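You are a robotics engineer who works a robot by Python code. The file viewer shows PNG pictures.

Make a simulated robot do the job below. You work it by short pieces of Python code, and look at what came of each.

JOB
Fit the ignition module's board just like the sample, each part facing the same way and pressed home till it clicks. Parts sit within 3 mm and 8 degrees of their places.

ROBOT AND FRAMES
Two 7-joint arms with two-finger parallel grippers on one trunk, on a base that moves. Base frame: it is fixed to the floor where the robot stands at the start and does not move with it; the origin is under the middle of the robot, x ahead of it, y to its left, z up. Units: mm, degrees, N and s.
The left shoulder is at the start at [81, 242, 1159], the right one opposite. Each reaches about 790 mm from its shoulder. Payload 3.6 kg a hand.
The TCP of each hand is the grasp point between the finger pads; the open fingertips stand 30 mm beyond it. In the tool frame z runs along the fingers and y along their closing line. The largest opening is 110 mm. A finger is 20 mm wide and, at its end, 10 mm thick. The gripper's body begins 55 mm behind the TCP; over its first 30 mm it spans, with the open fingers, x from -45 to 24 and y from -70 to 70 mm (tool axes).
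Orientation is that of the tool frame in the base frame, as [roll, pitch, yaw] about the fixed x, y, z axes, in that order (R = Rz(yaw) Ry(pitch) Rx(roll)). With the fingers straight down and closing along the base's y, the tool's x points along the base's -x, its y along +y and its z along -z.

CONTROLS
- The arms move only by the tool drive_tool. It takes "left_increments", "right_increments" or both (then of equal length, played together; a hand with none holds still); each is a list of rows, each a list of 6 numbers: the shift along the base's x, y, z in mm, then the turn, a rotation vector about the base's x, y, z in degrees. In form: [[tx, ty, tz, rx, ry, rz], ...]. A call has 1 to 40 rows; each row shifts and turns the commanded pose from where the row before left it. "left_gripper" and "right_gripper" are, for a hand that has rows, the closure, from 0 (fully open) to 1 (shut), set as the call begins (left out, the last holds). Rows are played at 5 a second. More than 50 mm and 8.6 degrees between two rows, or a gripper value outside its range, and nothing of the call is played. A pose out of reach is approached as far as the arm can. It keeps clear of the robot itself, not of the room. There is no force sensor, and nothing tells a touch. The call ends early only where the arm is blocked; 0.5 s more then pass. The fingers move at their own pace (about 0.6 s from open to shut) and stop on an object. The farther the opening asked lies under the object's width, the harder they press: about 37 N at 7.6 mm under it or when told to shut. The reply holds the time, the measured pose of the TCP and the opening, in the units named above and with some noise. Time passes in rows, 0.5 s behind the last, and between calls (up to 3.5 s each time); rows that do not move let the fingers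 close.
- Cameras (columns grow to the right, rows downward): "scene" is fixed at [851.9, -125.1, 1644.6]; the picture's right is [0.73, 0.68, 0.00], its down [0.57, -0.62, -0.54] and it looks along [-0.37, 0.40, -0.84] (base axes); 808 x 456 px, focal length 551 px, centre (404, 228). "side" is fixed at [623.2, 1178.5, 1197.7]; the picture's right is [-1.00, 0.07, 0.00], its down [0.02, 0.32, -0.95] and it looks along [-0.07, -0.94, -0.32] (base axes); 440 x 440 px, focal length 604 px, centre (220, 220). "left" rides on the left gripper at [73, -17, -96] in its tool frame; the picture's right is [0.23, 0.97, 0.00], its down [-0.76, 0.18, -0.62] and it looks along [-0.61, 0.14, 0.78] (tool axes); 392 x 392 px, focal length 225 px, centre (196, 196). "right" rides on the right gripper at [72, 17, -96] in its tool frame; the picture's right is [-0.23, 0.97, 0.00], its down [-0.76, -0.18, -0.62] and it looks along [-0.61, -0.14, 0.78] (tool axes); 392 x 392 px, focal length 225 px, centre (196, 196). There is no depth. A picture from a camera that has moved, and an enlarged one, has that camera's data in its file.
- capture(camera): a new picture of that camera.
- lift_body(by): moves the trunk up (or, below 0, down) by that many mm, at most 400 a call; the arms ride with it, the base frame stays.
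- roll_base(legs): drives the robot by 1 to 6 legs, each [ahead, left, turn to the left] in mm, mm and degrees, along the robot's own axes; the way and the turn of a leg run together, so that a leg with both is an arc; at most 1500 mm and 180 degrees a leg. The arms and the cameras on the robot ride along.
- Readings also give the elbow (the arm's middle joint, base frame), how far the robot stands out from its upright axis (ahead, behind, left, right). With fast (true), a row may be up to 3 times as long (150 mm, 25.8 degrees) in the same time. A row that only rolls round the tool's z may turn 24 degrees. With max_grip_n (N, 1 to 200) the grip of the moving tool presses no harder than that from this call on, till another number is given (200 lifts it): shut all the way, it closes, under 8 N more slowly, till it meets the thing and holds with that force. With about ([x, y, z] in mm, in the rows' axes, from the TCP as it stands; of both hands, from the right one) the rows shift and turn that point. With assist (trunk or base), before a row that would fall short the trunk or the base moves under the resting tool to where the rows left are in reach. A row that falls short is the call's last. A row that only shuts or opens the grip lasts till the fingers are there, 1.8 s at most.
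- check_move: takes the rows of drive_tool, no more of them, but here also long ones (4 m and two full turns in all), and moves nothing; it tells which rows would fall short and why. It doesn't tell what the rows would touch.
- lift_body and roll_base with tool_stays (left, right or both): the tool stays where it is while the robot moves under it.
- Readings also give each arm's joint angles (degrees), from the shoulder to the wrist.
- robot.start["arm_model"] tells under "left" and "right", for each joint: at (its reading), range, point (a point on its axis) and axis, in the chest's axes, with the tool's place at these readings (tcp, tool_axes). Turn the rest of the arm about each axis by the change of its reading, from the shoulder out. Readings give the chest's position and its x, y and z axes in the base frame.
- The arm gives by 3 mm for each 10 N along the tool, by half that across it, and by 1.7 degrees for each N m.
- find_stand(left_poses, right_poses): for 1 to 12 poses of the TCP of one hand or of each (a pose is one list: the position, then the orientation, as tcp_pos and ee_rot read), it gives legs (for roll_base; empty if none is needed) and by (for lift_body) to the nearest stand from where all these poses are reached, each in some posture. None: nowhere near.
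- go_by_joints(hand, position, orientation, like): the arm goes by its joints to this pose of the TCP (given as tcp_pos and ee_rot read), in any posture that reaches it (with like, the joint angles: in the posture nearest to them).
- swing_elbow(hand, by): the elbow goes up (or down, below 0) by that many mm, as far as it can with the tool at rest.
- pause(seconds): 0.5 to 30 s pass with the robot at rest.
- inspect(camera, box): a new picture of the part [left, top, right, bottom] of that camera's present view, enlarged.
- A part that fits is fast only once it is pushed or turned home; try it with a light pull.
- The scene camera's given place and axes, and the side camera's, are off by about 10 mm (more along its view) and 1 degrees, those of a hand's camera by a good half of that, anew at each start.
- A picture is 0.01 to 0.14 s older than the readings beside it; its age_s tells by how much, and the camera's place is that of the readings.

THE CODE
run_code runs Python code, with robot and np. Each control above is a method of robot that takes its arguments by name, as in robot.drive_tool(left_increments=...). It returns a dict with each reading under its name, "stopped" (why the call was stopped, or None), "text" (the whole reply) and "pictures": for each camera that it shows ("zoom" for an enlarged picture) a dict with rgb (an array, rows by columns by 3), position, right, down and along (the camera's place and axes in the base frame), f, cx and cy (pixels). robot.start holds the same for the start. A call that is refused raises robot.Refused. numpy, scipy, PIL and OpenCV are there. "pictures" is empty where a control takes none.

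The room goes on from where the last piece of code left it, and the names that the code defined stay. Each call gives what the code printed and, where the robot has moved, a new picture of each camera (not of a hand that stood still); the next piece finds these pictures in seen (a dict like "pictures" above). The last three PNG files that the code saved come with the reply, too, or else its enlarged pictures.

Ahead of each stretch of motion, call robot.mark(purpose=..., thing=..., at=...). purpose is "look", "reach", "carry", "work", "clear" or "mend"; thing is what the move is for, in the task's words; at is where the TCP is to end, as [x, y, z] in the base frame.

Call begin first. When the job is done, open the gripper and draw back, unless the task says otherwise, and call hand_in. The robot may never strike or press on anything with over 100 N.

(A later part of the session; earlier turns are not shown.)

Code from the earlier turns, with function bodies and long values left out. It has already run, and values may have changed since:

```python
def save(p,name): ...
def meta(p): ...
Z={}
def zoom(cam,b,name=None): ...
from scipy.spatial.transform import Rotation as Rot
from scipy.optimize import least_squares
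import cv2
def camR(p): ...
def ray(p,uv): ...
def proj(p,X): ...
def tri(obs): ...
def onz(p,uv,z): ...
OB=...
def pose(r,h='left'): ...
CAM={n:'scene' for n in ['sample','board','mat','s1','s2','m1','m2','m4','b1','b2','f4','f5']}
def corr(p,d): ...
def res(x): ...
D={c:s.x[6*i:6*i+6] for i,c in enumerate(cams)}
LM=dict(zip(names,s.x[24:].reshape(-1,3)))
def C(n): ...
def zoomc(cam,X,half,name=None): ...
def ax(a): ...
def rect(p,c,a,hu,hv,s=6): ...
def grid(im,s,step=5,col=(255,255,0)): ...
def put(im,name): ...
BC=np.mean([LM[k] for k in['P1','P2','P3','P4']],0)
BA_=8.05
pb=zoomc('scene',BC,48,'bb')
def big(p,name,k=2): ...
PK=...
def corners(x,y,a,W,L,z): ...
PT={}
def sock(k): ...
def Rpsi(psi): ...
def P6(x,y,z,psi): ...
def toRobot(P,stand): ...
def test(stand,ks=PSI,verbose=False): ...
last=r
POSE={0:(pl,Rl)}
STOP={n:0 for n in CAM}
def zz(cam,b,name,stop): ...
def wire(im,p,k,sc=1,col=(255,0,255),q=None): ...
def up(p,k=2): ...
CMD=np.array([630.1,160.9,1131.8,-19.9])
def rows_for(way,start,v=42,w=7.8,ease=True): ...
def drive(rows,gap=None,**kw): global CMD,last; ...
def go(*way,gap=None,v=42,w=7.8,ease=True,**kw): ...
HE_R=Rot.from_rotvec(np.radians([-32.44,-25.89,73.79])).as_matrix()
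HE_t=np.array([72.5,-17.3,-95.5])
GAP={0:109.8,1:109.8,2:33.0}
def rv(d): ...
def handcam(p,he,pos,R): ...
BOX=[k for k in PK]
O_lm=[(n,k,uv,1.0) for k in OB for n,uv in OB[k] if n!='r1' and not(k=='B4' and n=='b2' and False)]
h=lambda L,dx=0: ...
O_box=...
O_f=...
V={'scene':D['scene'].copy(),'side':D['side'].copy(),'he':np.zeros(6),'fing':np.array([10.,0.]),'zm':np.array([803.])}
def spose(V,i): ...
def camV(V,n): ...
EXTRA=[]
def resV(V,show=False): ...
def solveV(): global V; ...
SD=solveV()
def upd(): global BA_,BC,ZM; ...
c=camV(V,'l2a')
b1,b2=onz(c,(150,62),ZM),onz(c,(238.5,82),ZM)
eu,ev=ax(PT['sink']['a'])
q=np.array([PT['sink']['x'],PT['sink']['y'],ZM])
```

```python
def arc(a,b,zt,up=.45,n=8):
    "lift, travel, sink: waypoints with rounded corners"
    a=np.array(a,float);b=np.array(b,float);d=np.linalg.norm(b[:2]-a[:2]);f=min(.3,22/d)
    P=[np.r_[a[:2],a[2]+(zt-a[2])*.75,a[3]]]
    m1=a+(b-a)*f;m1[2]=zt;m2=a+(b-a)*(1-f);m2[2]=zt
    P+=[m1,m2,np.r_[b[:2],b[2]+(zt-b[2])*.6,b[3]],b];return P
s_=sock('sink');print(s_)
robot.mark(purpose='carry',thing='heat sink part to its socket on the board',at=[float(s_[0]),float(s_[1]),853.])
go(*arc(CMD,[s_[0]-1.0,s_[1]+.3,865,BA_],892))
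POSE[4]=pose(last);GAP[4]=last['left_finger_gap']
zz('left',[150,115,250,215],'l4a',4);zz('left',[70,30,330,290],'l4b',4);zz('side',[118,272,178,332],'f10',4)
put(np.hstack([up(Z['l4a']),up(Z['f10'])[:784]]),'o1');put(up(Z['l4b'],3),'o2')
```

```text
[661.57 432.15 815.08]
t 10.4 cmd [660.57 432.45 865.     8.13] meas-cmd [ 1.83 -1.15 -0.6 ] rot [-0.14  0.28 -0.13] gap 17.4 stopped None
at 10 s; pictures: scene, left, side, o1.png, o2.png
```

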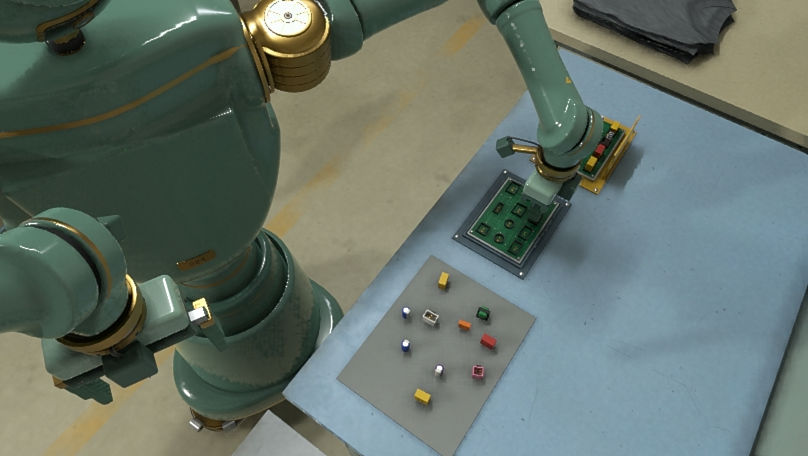

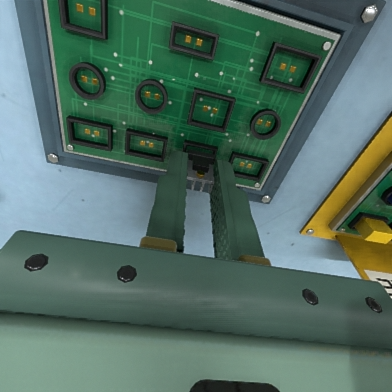

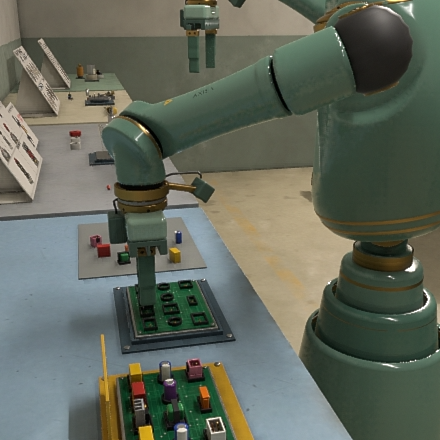

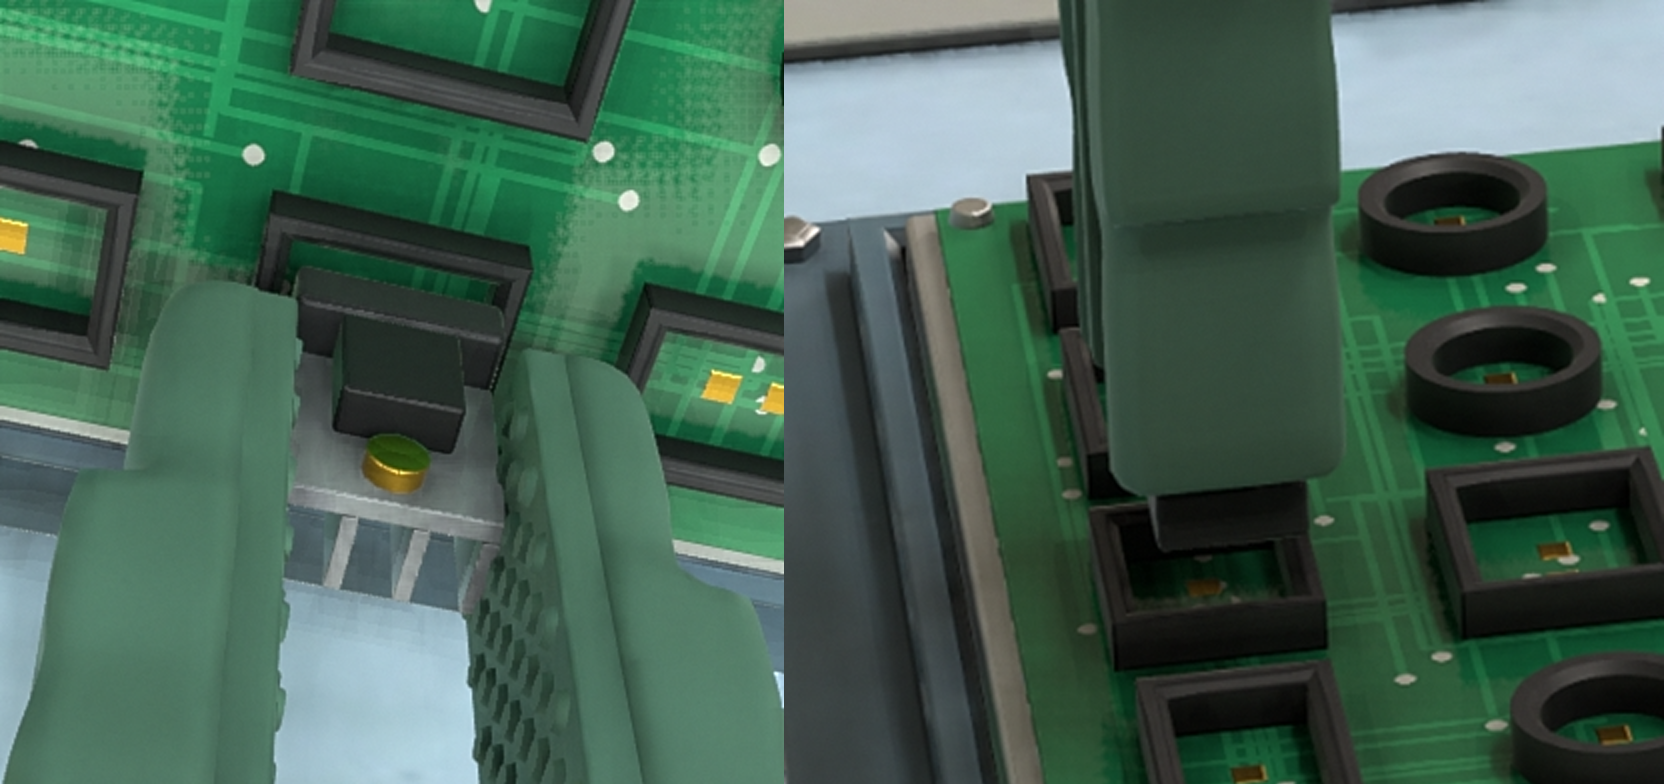

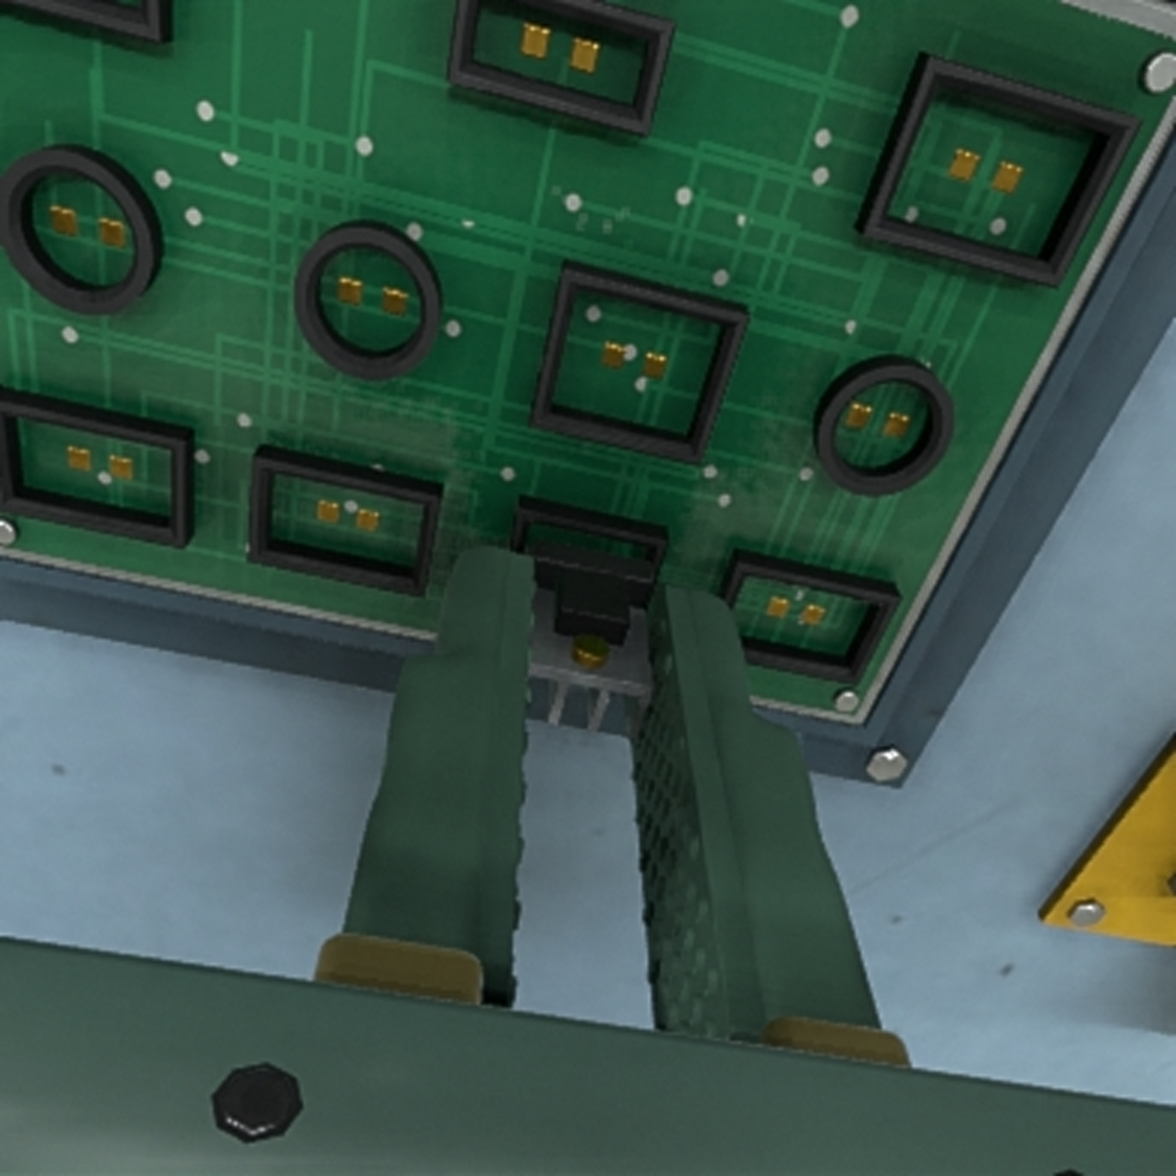

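```python
STOP['bb']=0;STOP['ss']=0
from scipy import ndimage as ndi
def blob(p,X,rad=1.0,search=2.0):
    "centre of a white dot near X (flat on the board); returns pixel or None"
    s=10;hw=rad+search+1.2;u=proj(p,X);H,W=np.asarray(p['rgb']).shape[:2]
    if not(6<u[0]<W-6 and 6<u[1]<H-6): return None
    n=int(hw*s);im=rect(p,X,0,n/s,n/s,s).astype(float);w=np.minimum(im[...,0],im[...,2]);w=ndi.gaussian_filter(w,1)
    yy,xx=np.mgrid[-n:n+1,-n:n+1];k=ndi.gaussian_filter(w,rad*s*.6)-ndi.gaussian_filter(w,rad*s*1.6);k[np.hypot(xx,yy)>search*s]=-1e9
    j,i=np.unravel_index(k.argmax(),k.shape);d=np.hypot(xx-(i-n),yy-(j-n));pk=np.median(w[d<rad*s*.5]);bg=np.median(w[(d>rad*s*1.5)&(d<rad*s*2)])
    if pk-bg<35: return None
    lab,_=ndi.label(w>(pk+bg)/2);m=lab==lab[j,i]
    if lab[j,i]==0: return None
    ar=m.sum()/s/s/(np.pi*rad**2);ev_=np.linalg.eigvalsh(np.cov(np.array([xx[m],yy[m]])))
    if not(.7<ar<1.4) or ev_[1]/ev_[0]>1.5: return None
    return proj(p,np.array(X)+[xx[m].mean()/s,-yy[m].mean()/s,0])
pix=[(76,312),(149,302),(173,294),(209,391),(233,472),(259,344),(233,632),(122,731),(237,747),(264,729),(311,755),(424,854),(465,711),(460,478),(541,478),(416,302),(438,280),(398,217),(270,228),(589,700),(595,543),(602,378),(173,147),(547,831),(524,612)]
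cb=camV(V,'bb');eu,ev=ax(8.05);VIA=[]
for a,b in pix:
    X=np.array([631.72,408.77,819.5])+eu*(a-330)/6+ev*(480-b)/6;VIA.append(onz(cb,proj(pb,X),813.7))
for i,bx in enumerate([[65,0,195,130],[65,60,195,190],[180,10,310,140],[180,75,310,205]]): zz('left',bx,'l4t%d'%i,4)
O_v=[]
for n in['bb','b1','b2','l1b','l4t0','l4t1','l4t2','l4t3','l4a']:
    c=camV(V,n) if STOP[n]!=4 else handcam(Z[n],V['he'],*POSE[4]);got=[]
    for i,X in enumerate(VIA):
        u=blob(c,X,1.0,2.5 if STOP[n]==4 else 1.2)
        if u is not None: O_v.append((n,i,u));got.append((i,np.round((onz(c,u,813.7)-X)[:2],1).tolist()))
    print(n,got)
```

```text
bb [(0, [-0.0, 0.0]), (1, [0.0, -0.0]), (2, [-0.1, -0.1]), (3, [0.1, 0.1]), (4, [0.1, 0.0]), (5, [-0.0, -0.1]), (6, [-0.1, 0.0]), (7, [0.1, -0.0]), (8, [0.0, 0.0]), (10, [-0.0, -0.0]), (11, [0.1, 0.1]), (12, [-0.1, 0.0]), (13, [-0.1, -0.0]), (15, [-0.1, 0.1]), (16, [0.1, 0.0]), (17, [0.0, -0.1]), (19, [-0.1, -0.0]), (20, [0.2, 0.1]), (21, [0.0, 0.2]), (22, [-0.0, 0.0]), (23, [0.0, -0.0]), (24, [-0.0, -0.1])]
b1 [(0, [-0.0, 0.0]), (1, [-0.0, 0.0]), (2, [-0.1, -0.0]), (3, [0.1, 0.1]), (4, [0.1, 0.1]), (5, [-0.1, -0.1]), (6, [-0.1, -0.0]), (7, [0.1, 0.0]), (8, [0.0, 0.0]), (13, [-0.1, -0.0]), (14, [-0.2, 0.1]), (15, [-0.1, 0.1]), (16, [0.1, 0.0]), (17, [-0.0, 0.0]), (20, [0.1, 0.1]), (21, [0.1, 0.2]), (22, [-0.0, 0.1])]
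b2 [(6, [-0.1, 0.0]), (7, [0.0, 0.0]), (8, [0.1, 0.0]), (10, [-0.1, -0.0]), (11, [0.1, 0.1]), (12, [-0.1, 0.0]), (13, [-0.1, -0.0]), (19, [-0.0, -0.0]), (20, [0.1, 0.1]), (21, [0.0, 0.2]), (23, [0.0, 0.0]), (24, [-0.1, -0.0])]
l1b [(0, [0.2, 0.2]), (1, [0.2, 0.2]), (2, [0.2, 0.2]), (3, [0.3, 0.3]), (4, [0.2, 0.2]), (5, [0.1, 0.2]), (6, [0.1, 0.2]), (7, [0.2, 0.2]), (8, [0.2, 0.2]), (10, [0.1, 0.3]), (11, [0.2, 0.3]), (12, [0.1, 0.2]), (13, [0.1, 0.2]), (14, [0.1, 0.1]), (15, [0.2, 0.3]), (16, [0.4, 0.2]), (17, [0.3, 0.2]), (19, [0.3, 0.2]), (23, [0.2, 0.2]), (24, [0.2, 0.1])]
l4t0 [(6, [1.0, -1.0]), (7, [1.1, -1.0]), (8, [1.1, -1.0]), (10, [1.0, -1.0]), (11, [1.1, -1.0]), (12, [0.9, -1.1])]
l4t1 [(10, [1.0, -1.1]), (11, [1.1, -1.0]), (12, [0.9, -1.1]), (13, [0.9, -1.1]), (23, [1.1, -1.1]), (24, [1.0, -1.1])]
l4t2 [(0, [1.0, -1.0]), (1, [1.1, -1.0]), (2, [1.0, -1.0]), (3, [1.1, -0.9]), (4, [1.1, -1.0]), (5, [1.0, -1.1]), (13, [0.9, -1.1]), (15, [1.0, -1.0]), (17, [1.0, -1.0]), (22, [1.0, -1.0])]
l4t3 [(5, [1.0, -1.1]), (13, [0.9, -1.1]), (15, [1.0, -1.0]), (16, [1.2, -1.0]), (17, [1.0, -1.1]), (22, [1.0, -1.0])]
l4a [(13, [0.9, -1.1]), (15, [1.0, -1.0]), (16, [1.2, -1.1])]
at 10 s; pictures: 135_zoom.png, 136_zoom.png, 137_zoom.png
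```

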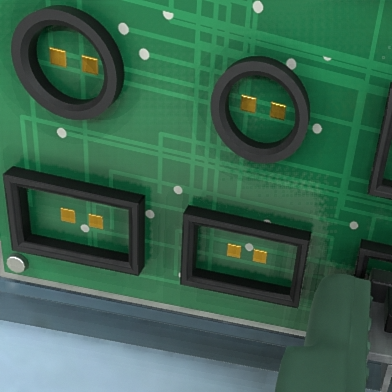

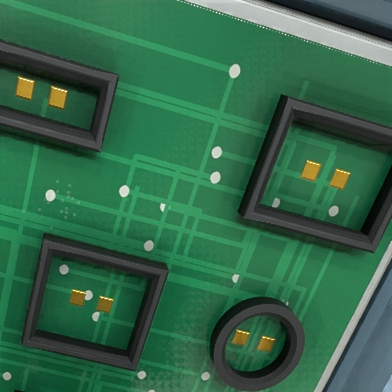

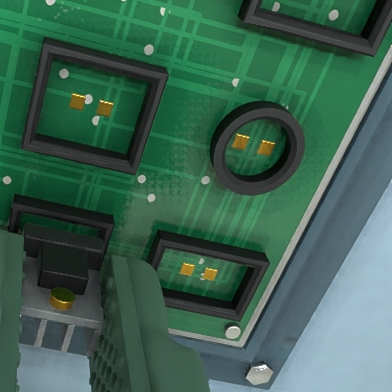

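```python
used=sorted({i for n,i,u in O_v})
for i in used: V['v%d'%i]=VIA[i][:2].copy()
V['zb']=np.array([813.7]);V['E3']=np.zeros(6);V['E4']=np.array([-1.,1,0,0,0,0])
def ex1(V,cc,add):
    by={}
    for n,i,u in O_v: by.setdefault(n,[]).append((i,u))
    for n,L in by.items():
        X=np.array([np.r_[V['v%d'%i],V['zb'][0]] for i,u in L]);add((n,'via'),(proj(cc(n),X)-np.array([u for i,u in L]))/.35)
EXTRA=[ex1]
O_lm+=[('l4t3','P2',(233,331),1),('l4t3','B2',(259,374),1.5),('l4t1','P4',(16,265),1),('l4b','P1',(1162/3,73/3),1),('f10','P4',((971-784)/2,209/2),1.5)]
O_f+=[('l4a',(297/2,298/2),1,-1),('l4a',(524/2,349/2),1,1)]
SD=solveV();upd()
for k in['he','fing','zm','zb','E0','E1','E2','E4']: print(k,V[k],SD[k])
ZB=V['zb'][0]
c=camV(V,'l4a');cs=camV(V,'f10');c2=camV(V,'l4t2')
# rim height from trafo socket's far corner seen by hand and side cameras
print(tri([(c,(290/2,74/2)),(camV(V,'b1'),(413,344))]),tri([(c,(589/2,141/2)),(cs,((1462-784)/2,595/2))]))
def sockimg(c,k,z,s=14,hw=17):
    X=sock(k).copy();X[2]=z;return grid(rect(c,X,BA_,hw,hw,s),s,2,(255,0,0))
put(np.hstack([sockimg(camV(V,'l4t2'),'trafo',819.4),sockimg(camV(V,'l4t1'),'red',819.4),sockimg(camV(V,'l4t1'),'purple',819.4)]),'o1')
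```

```text
cost 88.22022445077708 712
('b4', 'P2') [-1.38  2.58]
('m1', 'white', 'b') [-0.66  2.54 -2.16  1.22]
('m5', 'trafo', 't') [-0.55  0.34 -2.61  0.55 -0.47 -0.46  1.31 -0.15]
('l1a', 'orange', 't') [-0.51  2.51  0.47 -0.01  0.31 -0.77 -0.5   0.28]
('f1', 'f') [-0.19  2.35]
[632.36 408.88 815.15] 8.053291475481117 803.2862924456399
he [ 3.16 -2.83  0.1  -0.2   0.36 -0.14] [0.31 0.24 0.34 0.07 0.08 0.09]
fing [9.73 0.82] [0.15 0.14]
zm [803.29] [0.51]
zb [813.75] [0.5]
E0 [ 0.55 -0.27 -0.05 -0.01 -0.01 -0.08] [0.55 0.51 0.4  0.07 0.07 0.08]
E1 [ 0.75  0.18 -0.16  0.01  0.01  0.1 ] [0.53 0.42 0.35 0.06 0.06 0.06]
E2 [-0.82 -0.42  0.09  0.    0.   -0.04] [0.58 0.46 0.37 0.07 0.07 0.06]
E4 [-0.49  0.55  0.09  0.04 -0.    0.01] [0.53 0.52 0.37 0.07 0.07 0.06]
(array([641.97, 415.98, 819.96]), [0.0, 0.0]) (array([638.74, 441.44, 818.54]), [0.0, 0.0])
at 10 s; pictures: o1.png
```

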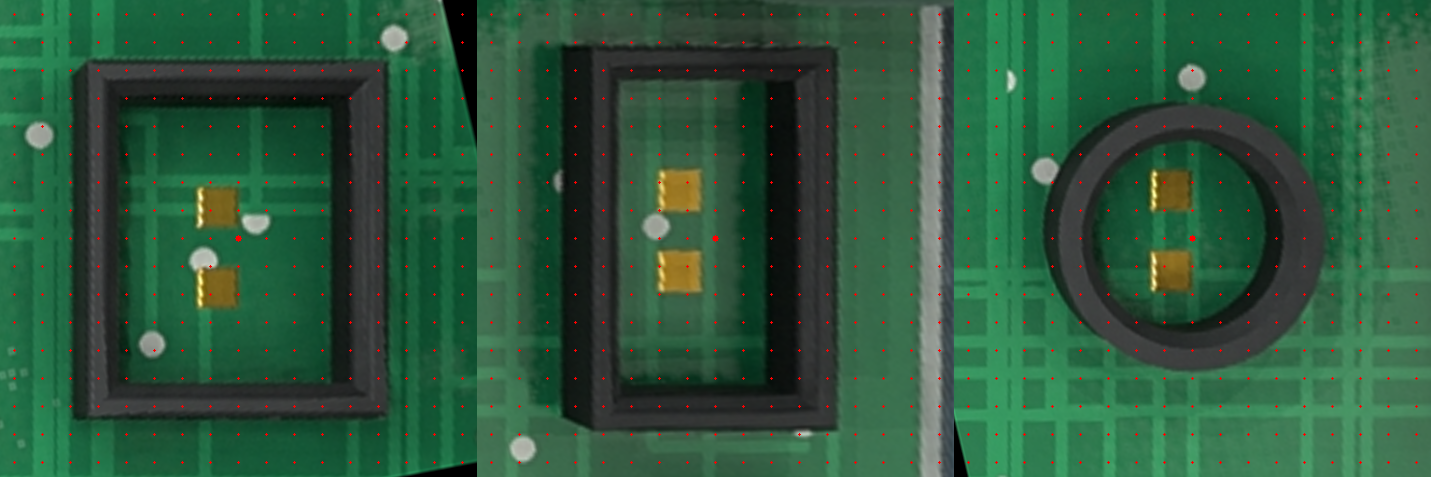

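```python
ZR=819.4
def toolcam(n): return handcam(Z[n],V['he'],np.zeros(3),np.eye(3))
tc=toolcam('l4a')
for zt in(39.0,39.5,40):
    a,b=onz(tc,(149,132.5),zt),onz(tc,(251.5,155),zt);print(zt,a,b,np.linalg.norm(a-b))
    print('  top',onz(tc,(505/2,526/2),zt-25.3),onz(tc,(323/2,586/2),zt-25.3),onz(tc,(409/2,601/2),zt-25.3))
p,R=spose(V,4);eu,ev=ax(BA_)
print('tcp',p,'rel socket',(p-sock('sink'))@eu,(p-sock('sink'))@ev,Rot.from_matrix(R@Rpsi(BA_).T).as_rotvec(degrees=True))
cs=camV(V,'f10')
for uv in[((1160-784)/2,550/2),((1308-784)/2,537/2)]:
    o,d=ray(cs,uv);t=(9-(o-sock('sink'))@ev)/(d@ev);X=o+t*d;print('side',(X-sock('sink'))@eu,X[2])
for uv in[((1113-784)/2,617/2),((1326-784)/2,600/2)]:
    o,d=ray(cs,uv);t=(11.7-(o-sock('sink'))@ev)/(d@ev);X=o+t*d;print('side rim',(X-sock('sink'))@eu,X[2])
```

```text
39.0 [ 8.12 -9.16 39.  ] [ 8.04  8.69 39.  ] 17.85276349218987
  top [ 3.28  8.53 13.7 ] [-5.43 -3.6  13.7 ] [-5.32  3.26 13.7 ]
39.5 [ 7.87 -9.12 39.5 ] [ 7.79  8.8  39.5 ] 17.91917875285037
  top [ 2.95  8.67 14.2 ] [-5.8  -3.52 14.2 ] [-5.69  3.36 14.2 ]
40 [ 7.62 -9.08 40.  ] [ 7.54  8.9  40.  ] 17.98559401351087
  top [ 2.62  8.8  14.7 ] [-6.18 -3.44 14.7 ] [-6.06  3.47 14.7 ]
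tcp [661.91 431.85 864.49] rel socket -0.27636305912037074 0.24576428404017728 [-0.1   0.28 -0.05]
side 5.266216177347772 824.2975905580055
side -8.322442393721989 824.0564305208086
side rim 10.050124276553607 819.3849235821548
side rim -9.461545853146449 818.8311762062751
at 10 s; pictures: none, as the robot has not moved
```

```python
NS=[10]
def viaX(): return np.array([np.r_[V['v%d'%i],ZB] for i in used])
def loc(quiet=False):
    "hand pose from the board's dots (pictures only)"
    p0,R0_=pose(last);full=robot.capture(camera='left')['pictures']['left'];c=handcam(full,V['he'],p0,R0_);X=viaX();U=proj(c,X)
    ok=[i for i in range(len(X)) if 4<U[i,0]<388 and 4<U[i,1]<250];tiles=[]
    while ok:
        best=None
        for x0 in range(0,273,8):
            for y0 in range(0,160,8):
                m=[i for i in ok if x0+5<U[i,0]<x0+115 and y0+4<U[i,1]<y0+116]
                if best is None or len(m)>len(best[2]): best=(x0,y0,m)
        if not best[2] or len(tiles)>=4: break
        tiles.append(best);ok=[i for i in ok if i not in best[2]]
    obs=[]
    for x0,y0,m in tiles:
        z=robot.inspect(camera='left',box=[x0,y0,x0+120,y0+120])['pictures']['zoom'];c=handcam(z,V['he'],p0,R0_)
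        for i in m:
            u=blob(c,X[i],1.0,2.3)
            if u is not None: obs.append((z,X[i],u))
    def rs(e):
        o=[e/[1,1,.7,.1,.1,.1]]
        for z,Xi,u in obs: o.append((proj(handcam(z,V['he'],p0+e[:3],rv(e[3:])@R0_),Xi)-u)/.35)
        return np.concatenate(o)
    s=least_squares(rs,np.zeros(6),loss='cauchy',f_scale=2);e=s.x;p,R=p0+e[:3],rv(e[3:])@R0_
    if not quiet: print('loc n',len(obs),'med',round(float(np.median(np.abs(s.fun[6:]))),2) if obs else None,'e',e,'tcp',p,'tcp-cmd',p-CMD[:3],'rot',Rot.from_matrix(R@Rpsi(CMD[3]).T).as_rotvec(degrees=True))
    return p,R
def uv2(du,dv,dz,dpsi=0):
    eu,ev=ax(BA_);return np.r_[eu*du+ev*dv+[0,0,dz],dpsi]
def shot(tag,k=None,box=[150,115,250,215]):
    a=robot.inspect(camera='left',box=box)['pictures']['zoom'];Z[tag]=a;CAM[tag]='left';ims=[up(a)]
    if k:
        b=zoomc('side',sock(k)+[0,0,10],26,tag+'s');ims.append(cv2.resize(up(b),(784,784)))
    put(np.hstack(ims),tag)
p,R=loc()
robot.mark(purpose='carry',thing='heat sink part into its socket',at=[663.5,432.1,853.5])
a=CMD+uv2(1.6,0,-2.5);b=a.copy();b[2]=854.0
go(a,b,v=5,ease=False)
p,R=loc();shot('o1','sink')
```

```text
loc n 19 med 0.11 e [-0.5   0.58  0.09  0.02  0.    0.01] tcp [661.9  431.88 864.49] tcp-cmd [ 1.33 -0.57 -0.51] rot [-0.12  0.28 -0.12]
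t 11.8 cmd [662.16 432.68 854.     8.13] meas-cmd [ 0.44 -0.38 -0.1 ] rot [-0.2  -0.03 -0.23] gap 17.4 stopped None
loc n 19 med 0.14 e [ 0.76 -0.28  0.47  0.06  0.06  0.12] tcp [663.36 432.02 854.37] tcp-cmd [ 1.2  -0.66  0.37] rot [-0.13  0.04 -0.11]
at 12 s; pictures: scene, left, side, o1.png
```

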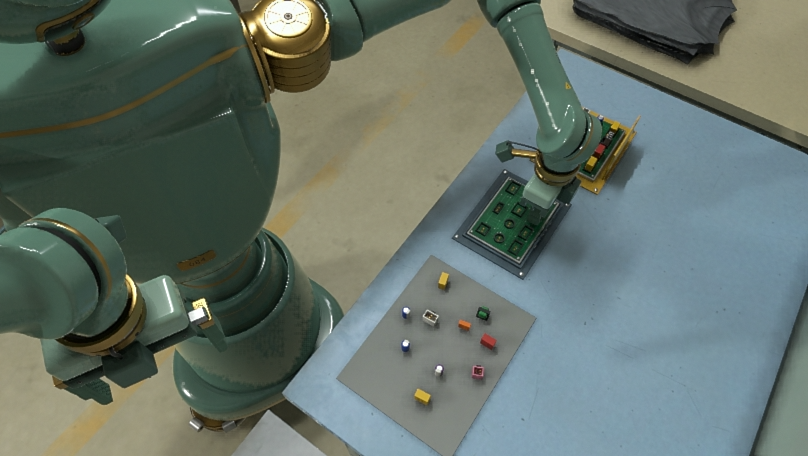

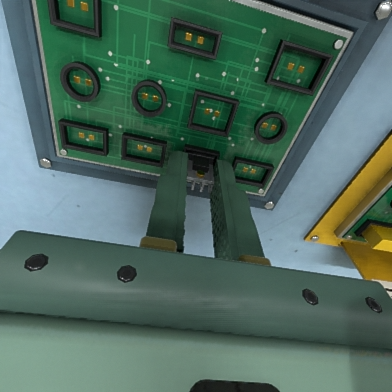

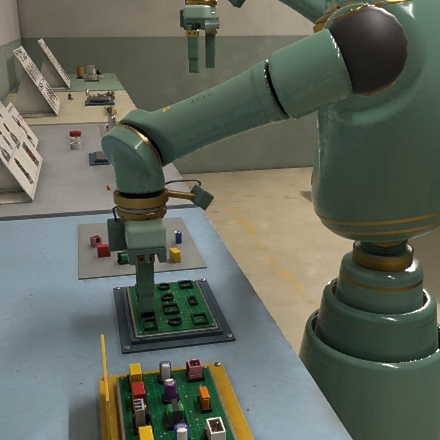

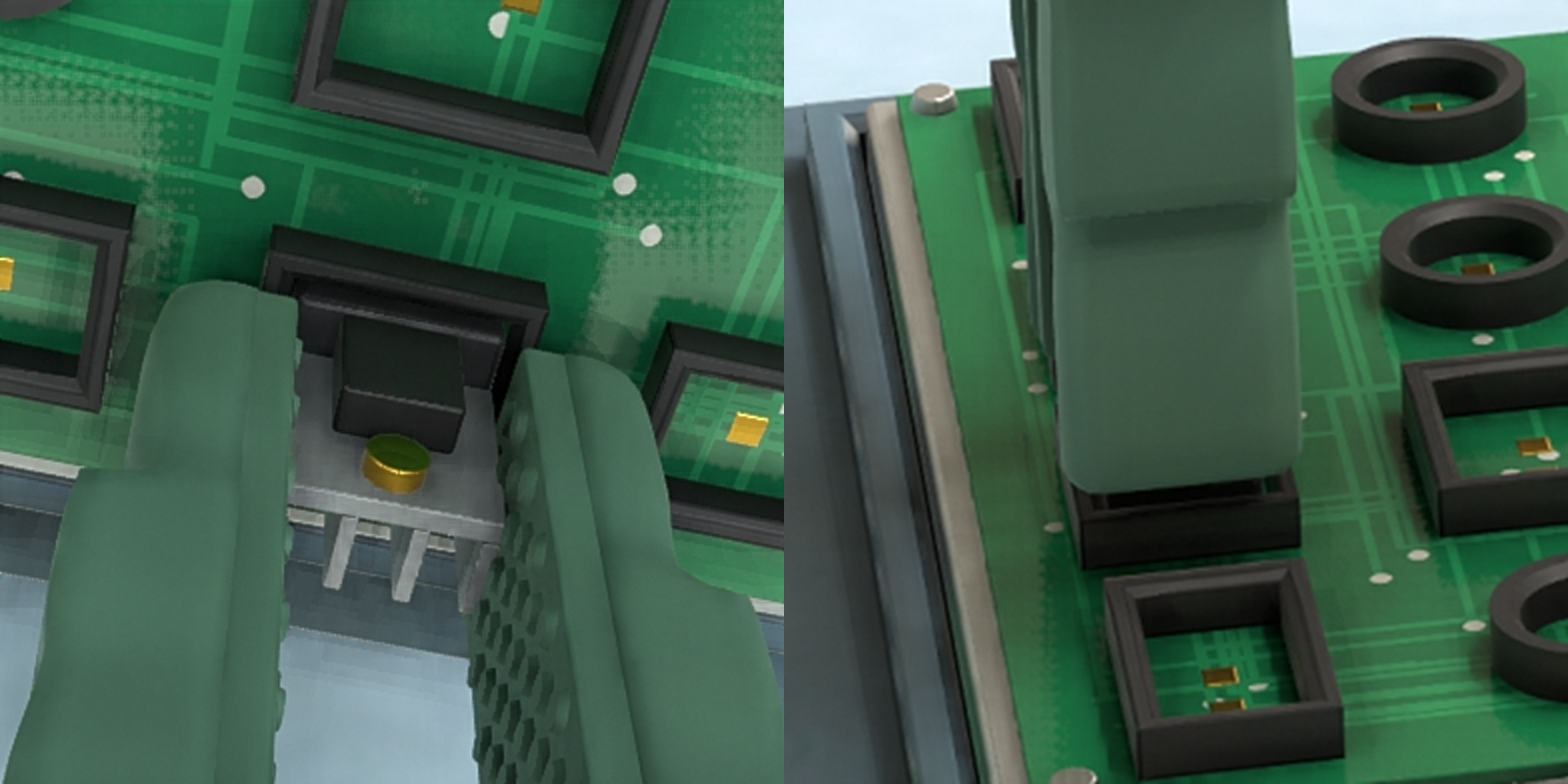

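```python
robot.mark(purpose='work',thing='heat sink part: press home',at=[663.4,432.0,853.])
go(CMD+[0,0,-6,0],v=3,ease=False)
p,R=loc();shot('o1','sink')
```

```text
t 12.5 cmd [662.16 432.68 848.     8.13] meas-cmd [ 0.14 -0.38  5.8 ] rot [ 0.04 -0.3   0.07] gap 17.4 stopped None
loc n 19 med 0.16 e [ 0.91 -0.4   0.62 -0.02  0.13 -0.15] tcp [663.21 431.9  854.42] tcp-cmd [ 1.05 -0.78  6.42] rot [ 0.02 -0.17 -0.08]
at 12 s; pictures: scene, side, o1.png
```

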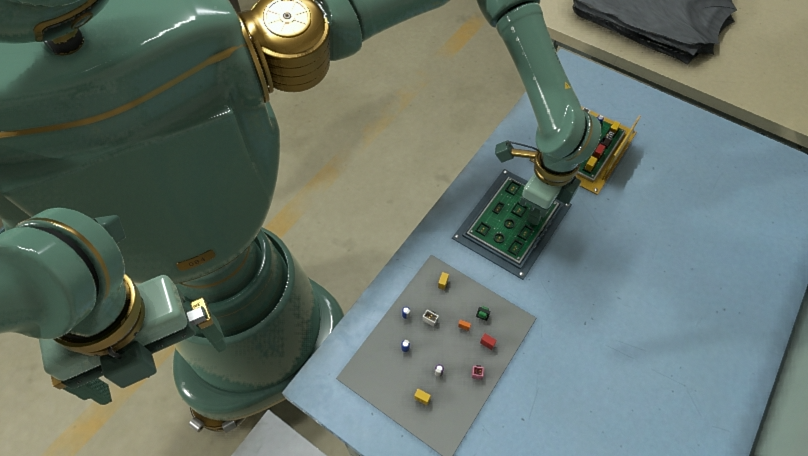

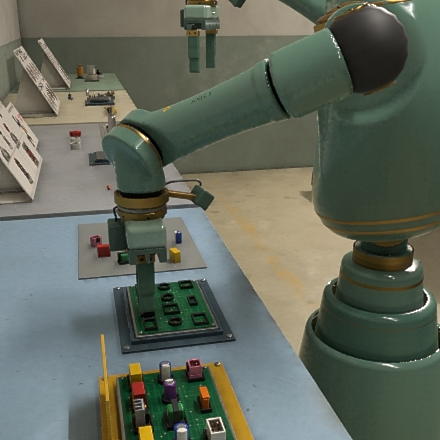

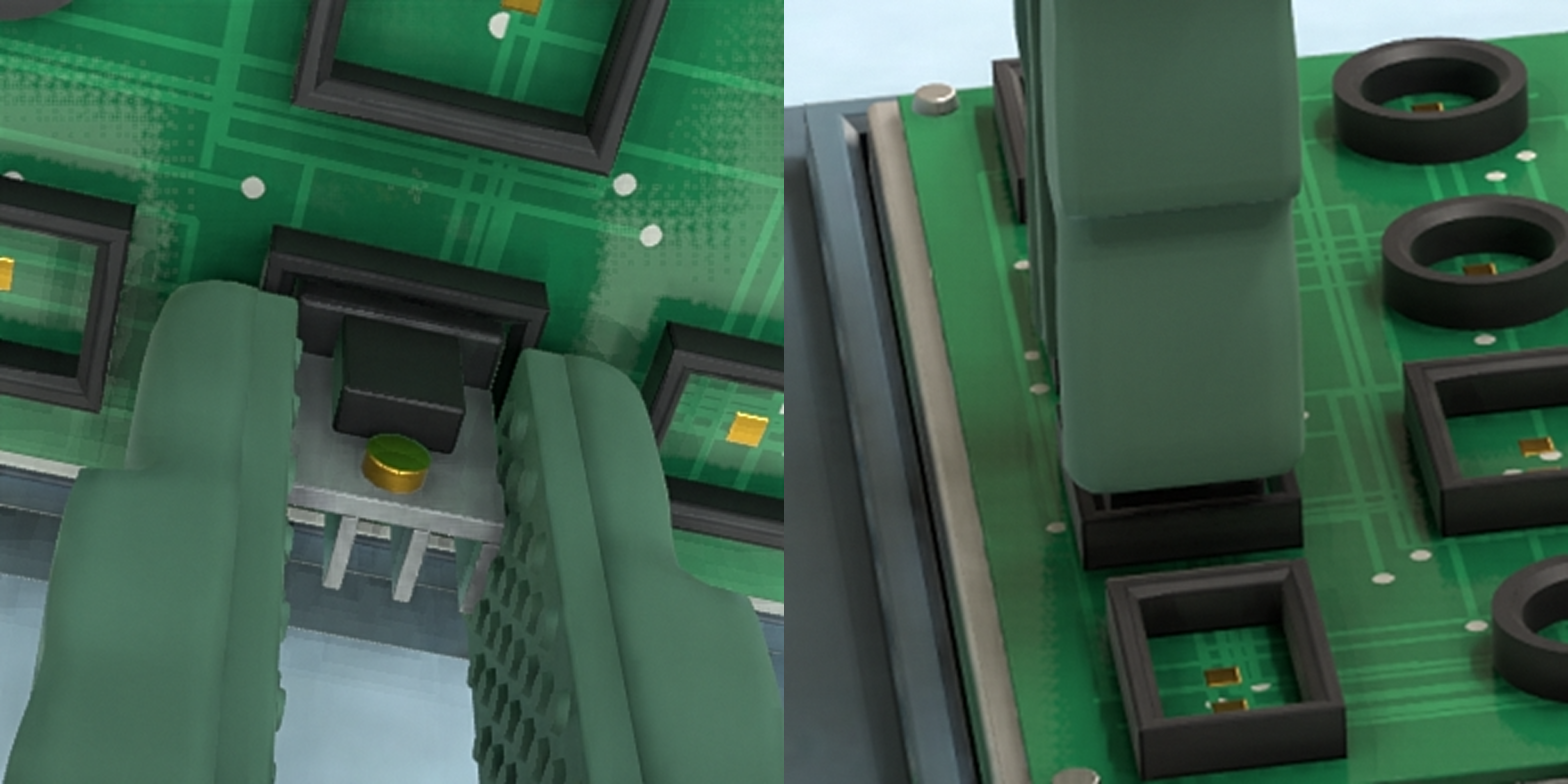

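```python
robot.mark(purpose='work',thing='heat sink part: light pull',at=[663.4,432.0,854.5])
go(np.r_[CMD[:2],856.5,CMD[3]],v=5,ease=False)
p,R=loc();shot('o1','sink')
```

```text
t 13.1 cmd [662.16 432.68 856.5    8.13] meas-cmd [ 0.24 -0.38 -2.5 ] rot [-0.1  -0.01 -0.13] gap 17.4 stopped None
loc n 19 med 0.16 e [ 0.98 -0.31  0.42  0.    0.1   0.04] tcp [663.38 431.99 854.42] tcp-cmd [ 1.23 -0.69 -2.08] rot [-0.1   0.08 -0.09]
at 13 s; pictures: scene, side, o1.png
```

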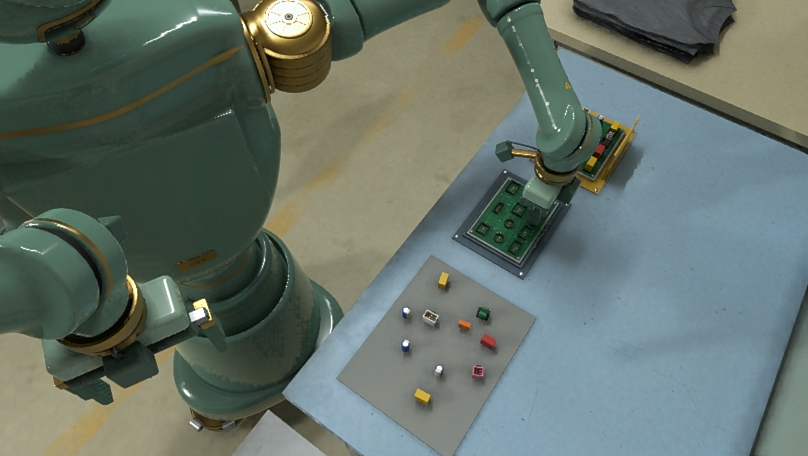

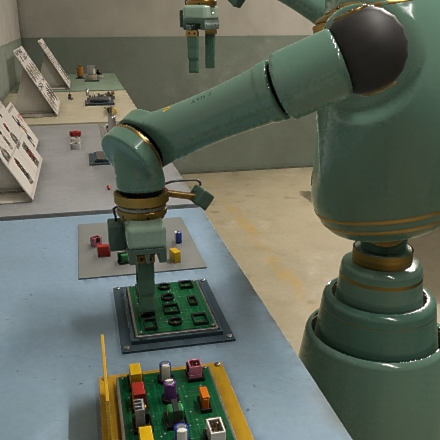

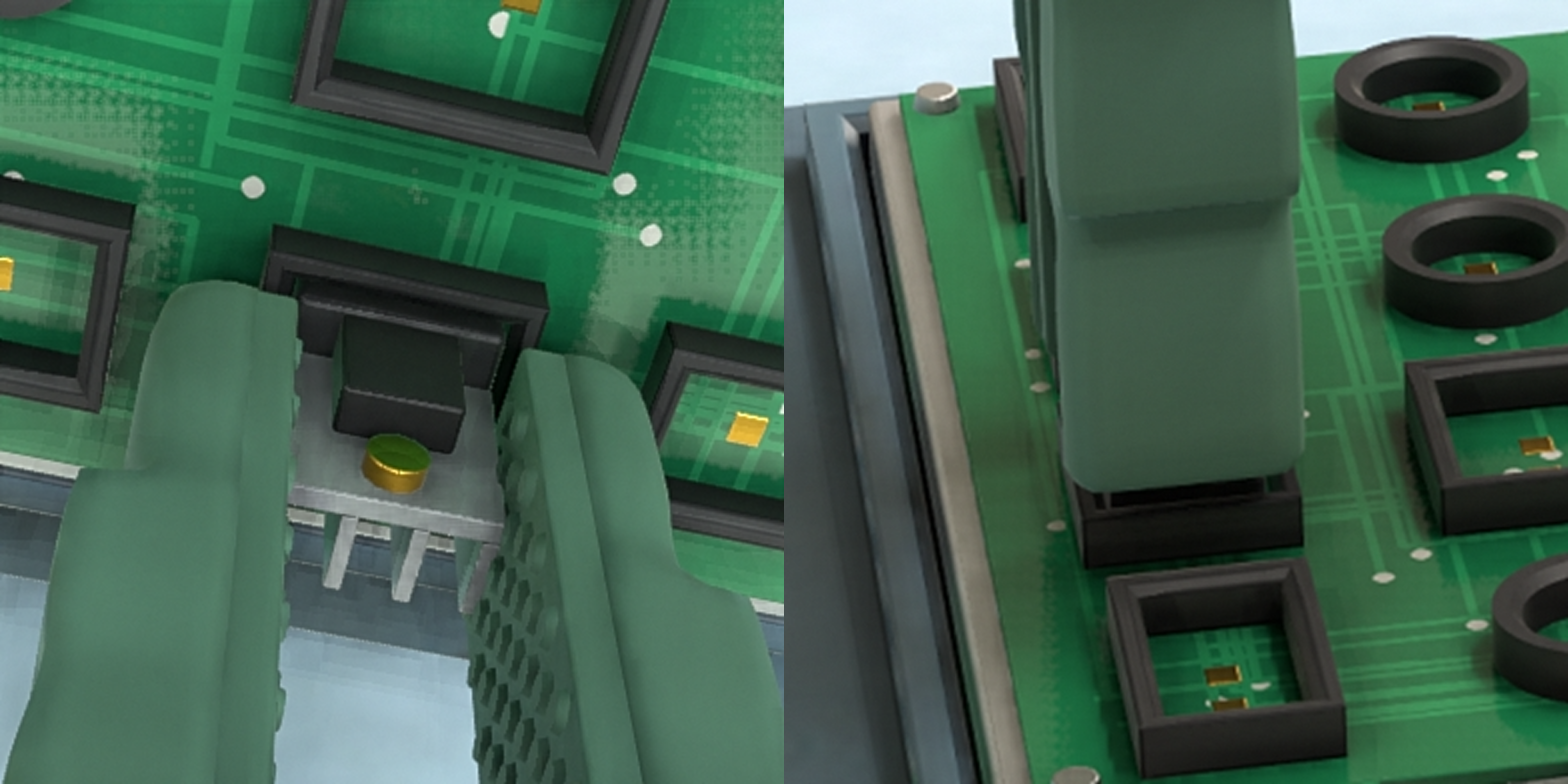

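```python
OFF=np.array([1.2,-.6,-.5,-.1])
robot.mark(purpose='clear',thing='heat sink part',at=[663.4,432.0,885.])
drive([[0.]*6],gap=31)
p,R=loc()
k='trafo';q=PT[k];g=np.array([q['x'],q['y'],ZM+9+30,q['a']])-OFF
robot.mark(purpose='reach',thing='transformer on the mat',at=[float(x) for x in (g+OFF)[:3]])
def arc2(a,b,zt,za,zb):
    "straight up to za, over at zt, straight down from zb"
    a=np.array(a,float);b=np.array(b,float);d=np.linalg.norm(b[:2]-a[:2]);f=min(.3,28/d)
    m1=a+(b-a)*f;m1[2]=zt;m2=a+(b-a)*(1-f);m2[2]=zt
    return [np.r_[a[:2],za,a[3]],m1,m2,np.r_[b[:2],zb,b[3]],b]
def travel(b,zt,za,zb,gap=None,vend=14):
    W=arc2(CMD,b,zt,za,zb)
    rows=rows_for(W[:1],CMD,22,7.8,False)+rows_for(W[1:4],W[0],42,8.2)+rows_for(W[4:],W[3],vend,7.8,False)
    return drive(rows,gap)
travel(g,890,878,868,gap=34)
shot('o1')
```

```text
t 13.7 cmd [662.16 432.68 856.5    8.13] meas-cmd [ 0.54  0.42 -0.4 ] rot [-0.08 -0.11 -0.13] gap 31.3 stopped None
loc n 19 med 0.09 e [-0.4  -1.02  0.41  0.    0.08  0.04] tcp [662.3  432.08 856.51] tcp-cmd [ 0.14 -0.6   0.01] rot [-0.08 -0.03 -0.08]
t 17.0 cmd [706.85 226.11 842.79 -71.25] meas-cmd [-0.35  1.19 -1.69] rot [-0.06 -0.13 -0.05] gap 34.2 stopped None
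at 17 s; pictures: scene, left, side, o1.png
```

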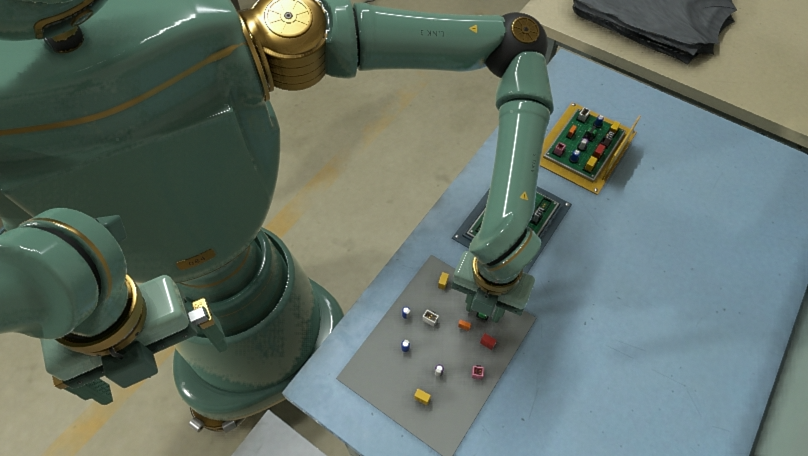

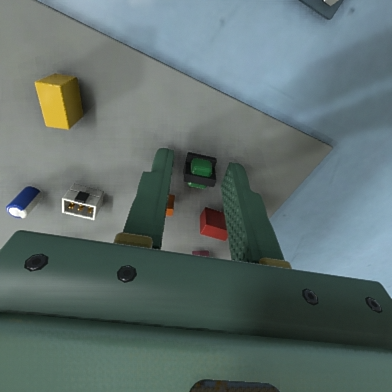

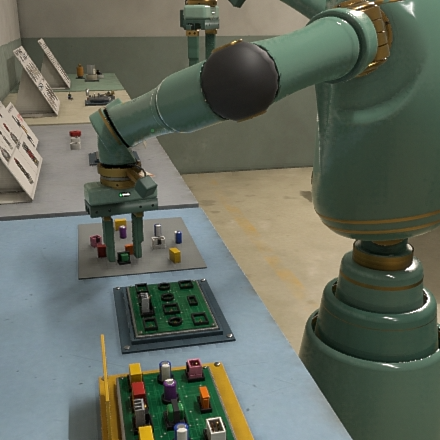

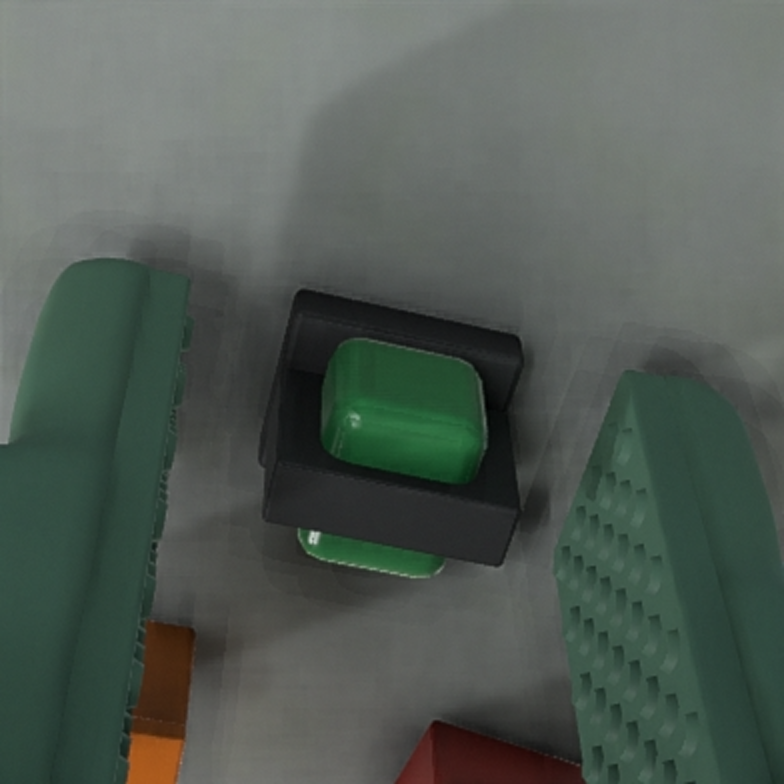

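```python
def inhand(n,top,bot,W,L,H,zb0,psi0=0,Wb=None,Lb=None,sz=.5,sc=2):
    "part pose in the tool frame from picked corners; psi0 0: long side along the closing line"
    tc=toolcam(n)
    def rs(q):
        o=[]
        for pts,M in((top,corners(q[0],q[1],q[3],W,L,q[2]-H)),(bot,corners(q[0],q[1],q[3],Wb or W,Lb or L,q[2]))):
            P=proj(tc,M)
            for uv in pts:
                e=P-np.array(uv)/sc;o+=list(e[np.argmin((e**2).sum(1))])
        return np.r_[o,(q[2]-zb0)/sz]
    s=least_squares(rs,[0,0,zb0,psi0]);print('in hand x,y,zbottom,yaw',s.x,'res',s.fun);return s.x
ih=inhand('o1',[(276,458),(520,508),(502,567),(262,519)],[(299,288),(522,335)],5.6,19.7,19.1,38.2,Wb=15.6)
```

```text
in hand x,y,zbottom,yaw [-1.33  0.94 38.34  0.27] res [ 0.39  1.07  0.71  0.84 -0.41 -0.87  0.03 -0.45 -0.9  -0.82  0.12  0.2   0.27]
at 17 s; pictures: none, as the robot has not moved
```

```python
OFFB=np.array([.8,-.6,-.4,-.1])
def grip(): return drive([[0.]*6],gap=0)
def hover_pose(k,psi,ih,clear=4.5):
    t=sock(k)-Rpsi(psi)@np.array([ih[0],0,0]);return np.array([t[0],t[1],ZR+clear+ih[2],psi])-OFFB
def carry(k,psi,ih,label,zt=890,za=None):
    b=hover_pose(k,psi,ih);robot.mark(purpose='carry',thing=label+' to its socket on the board',at=[float(b[0]),float(b[1]),float(815+ih[2])])
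    return travel(b,zt,za or CMD[2]+30,zt-10,vend=12)
grip();carry('trafo',BA_,ih,'transformer')
p,R=loc();shot('o1','trafo')
```

```text
t 17.5 cmd [706.85 226.11 842.79 -71.25] meas-cmd [ 0.05  1.29 -1.29] rot [ 0.03 -0.09 -0.05] gap 18.9 stopped None
t 20.9 cmd [627.67 427.47 862.64   8.15] meas-cmd [ 0.53 -0.57  0.66] rot [ 0.04 -0.3   0.05] gap 18.9 stopped None
loc n 15 med 0.12 e [ 0.19 -0.54 -0.38  0.08  0.12 -0.02] tcp [628.39 426.36 862.92] tcp-cmd [ 0.72 -1.11  0.29] rot [ 0.12 -0.18  0.03]
at 21 s; pictures: scene, left, side, o1.png
```

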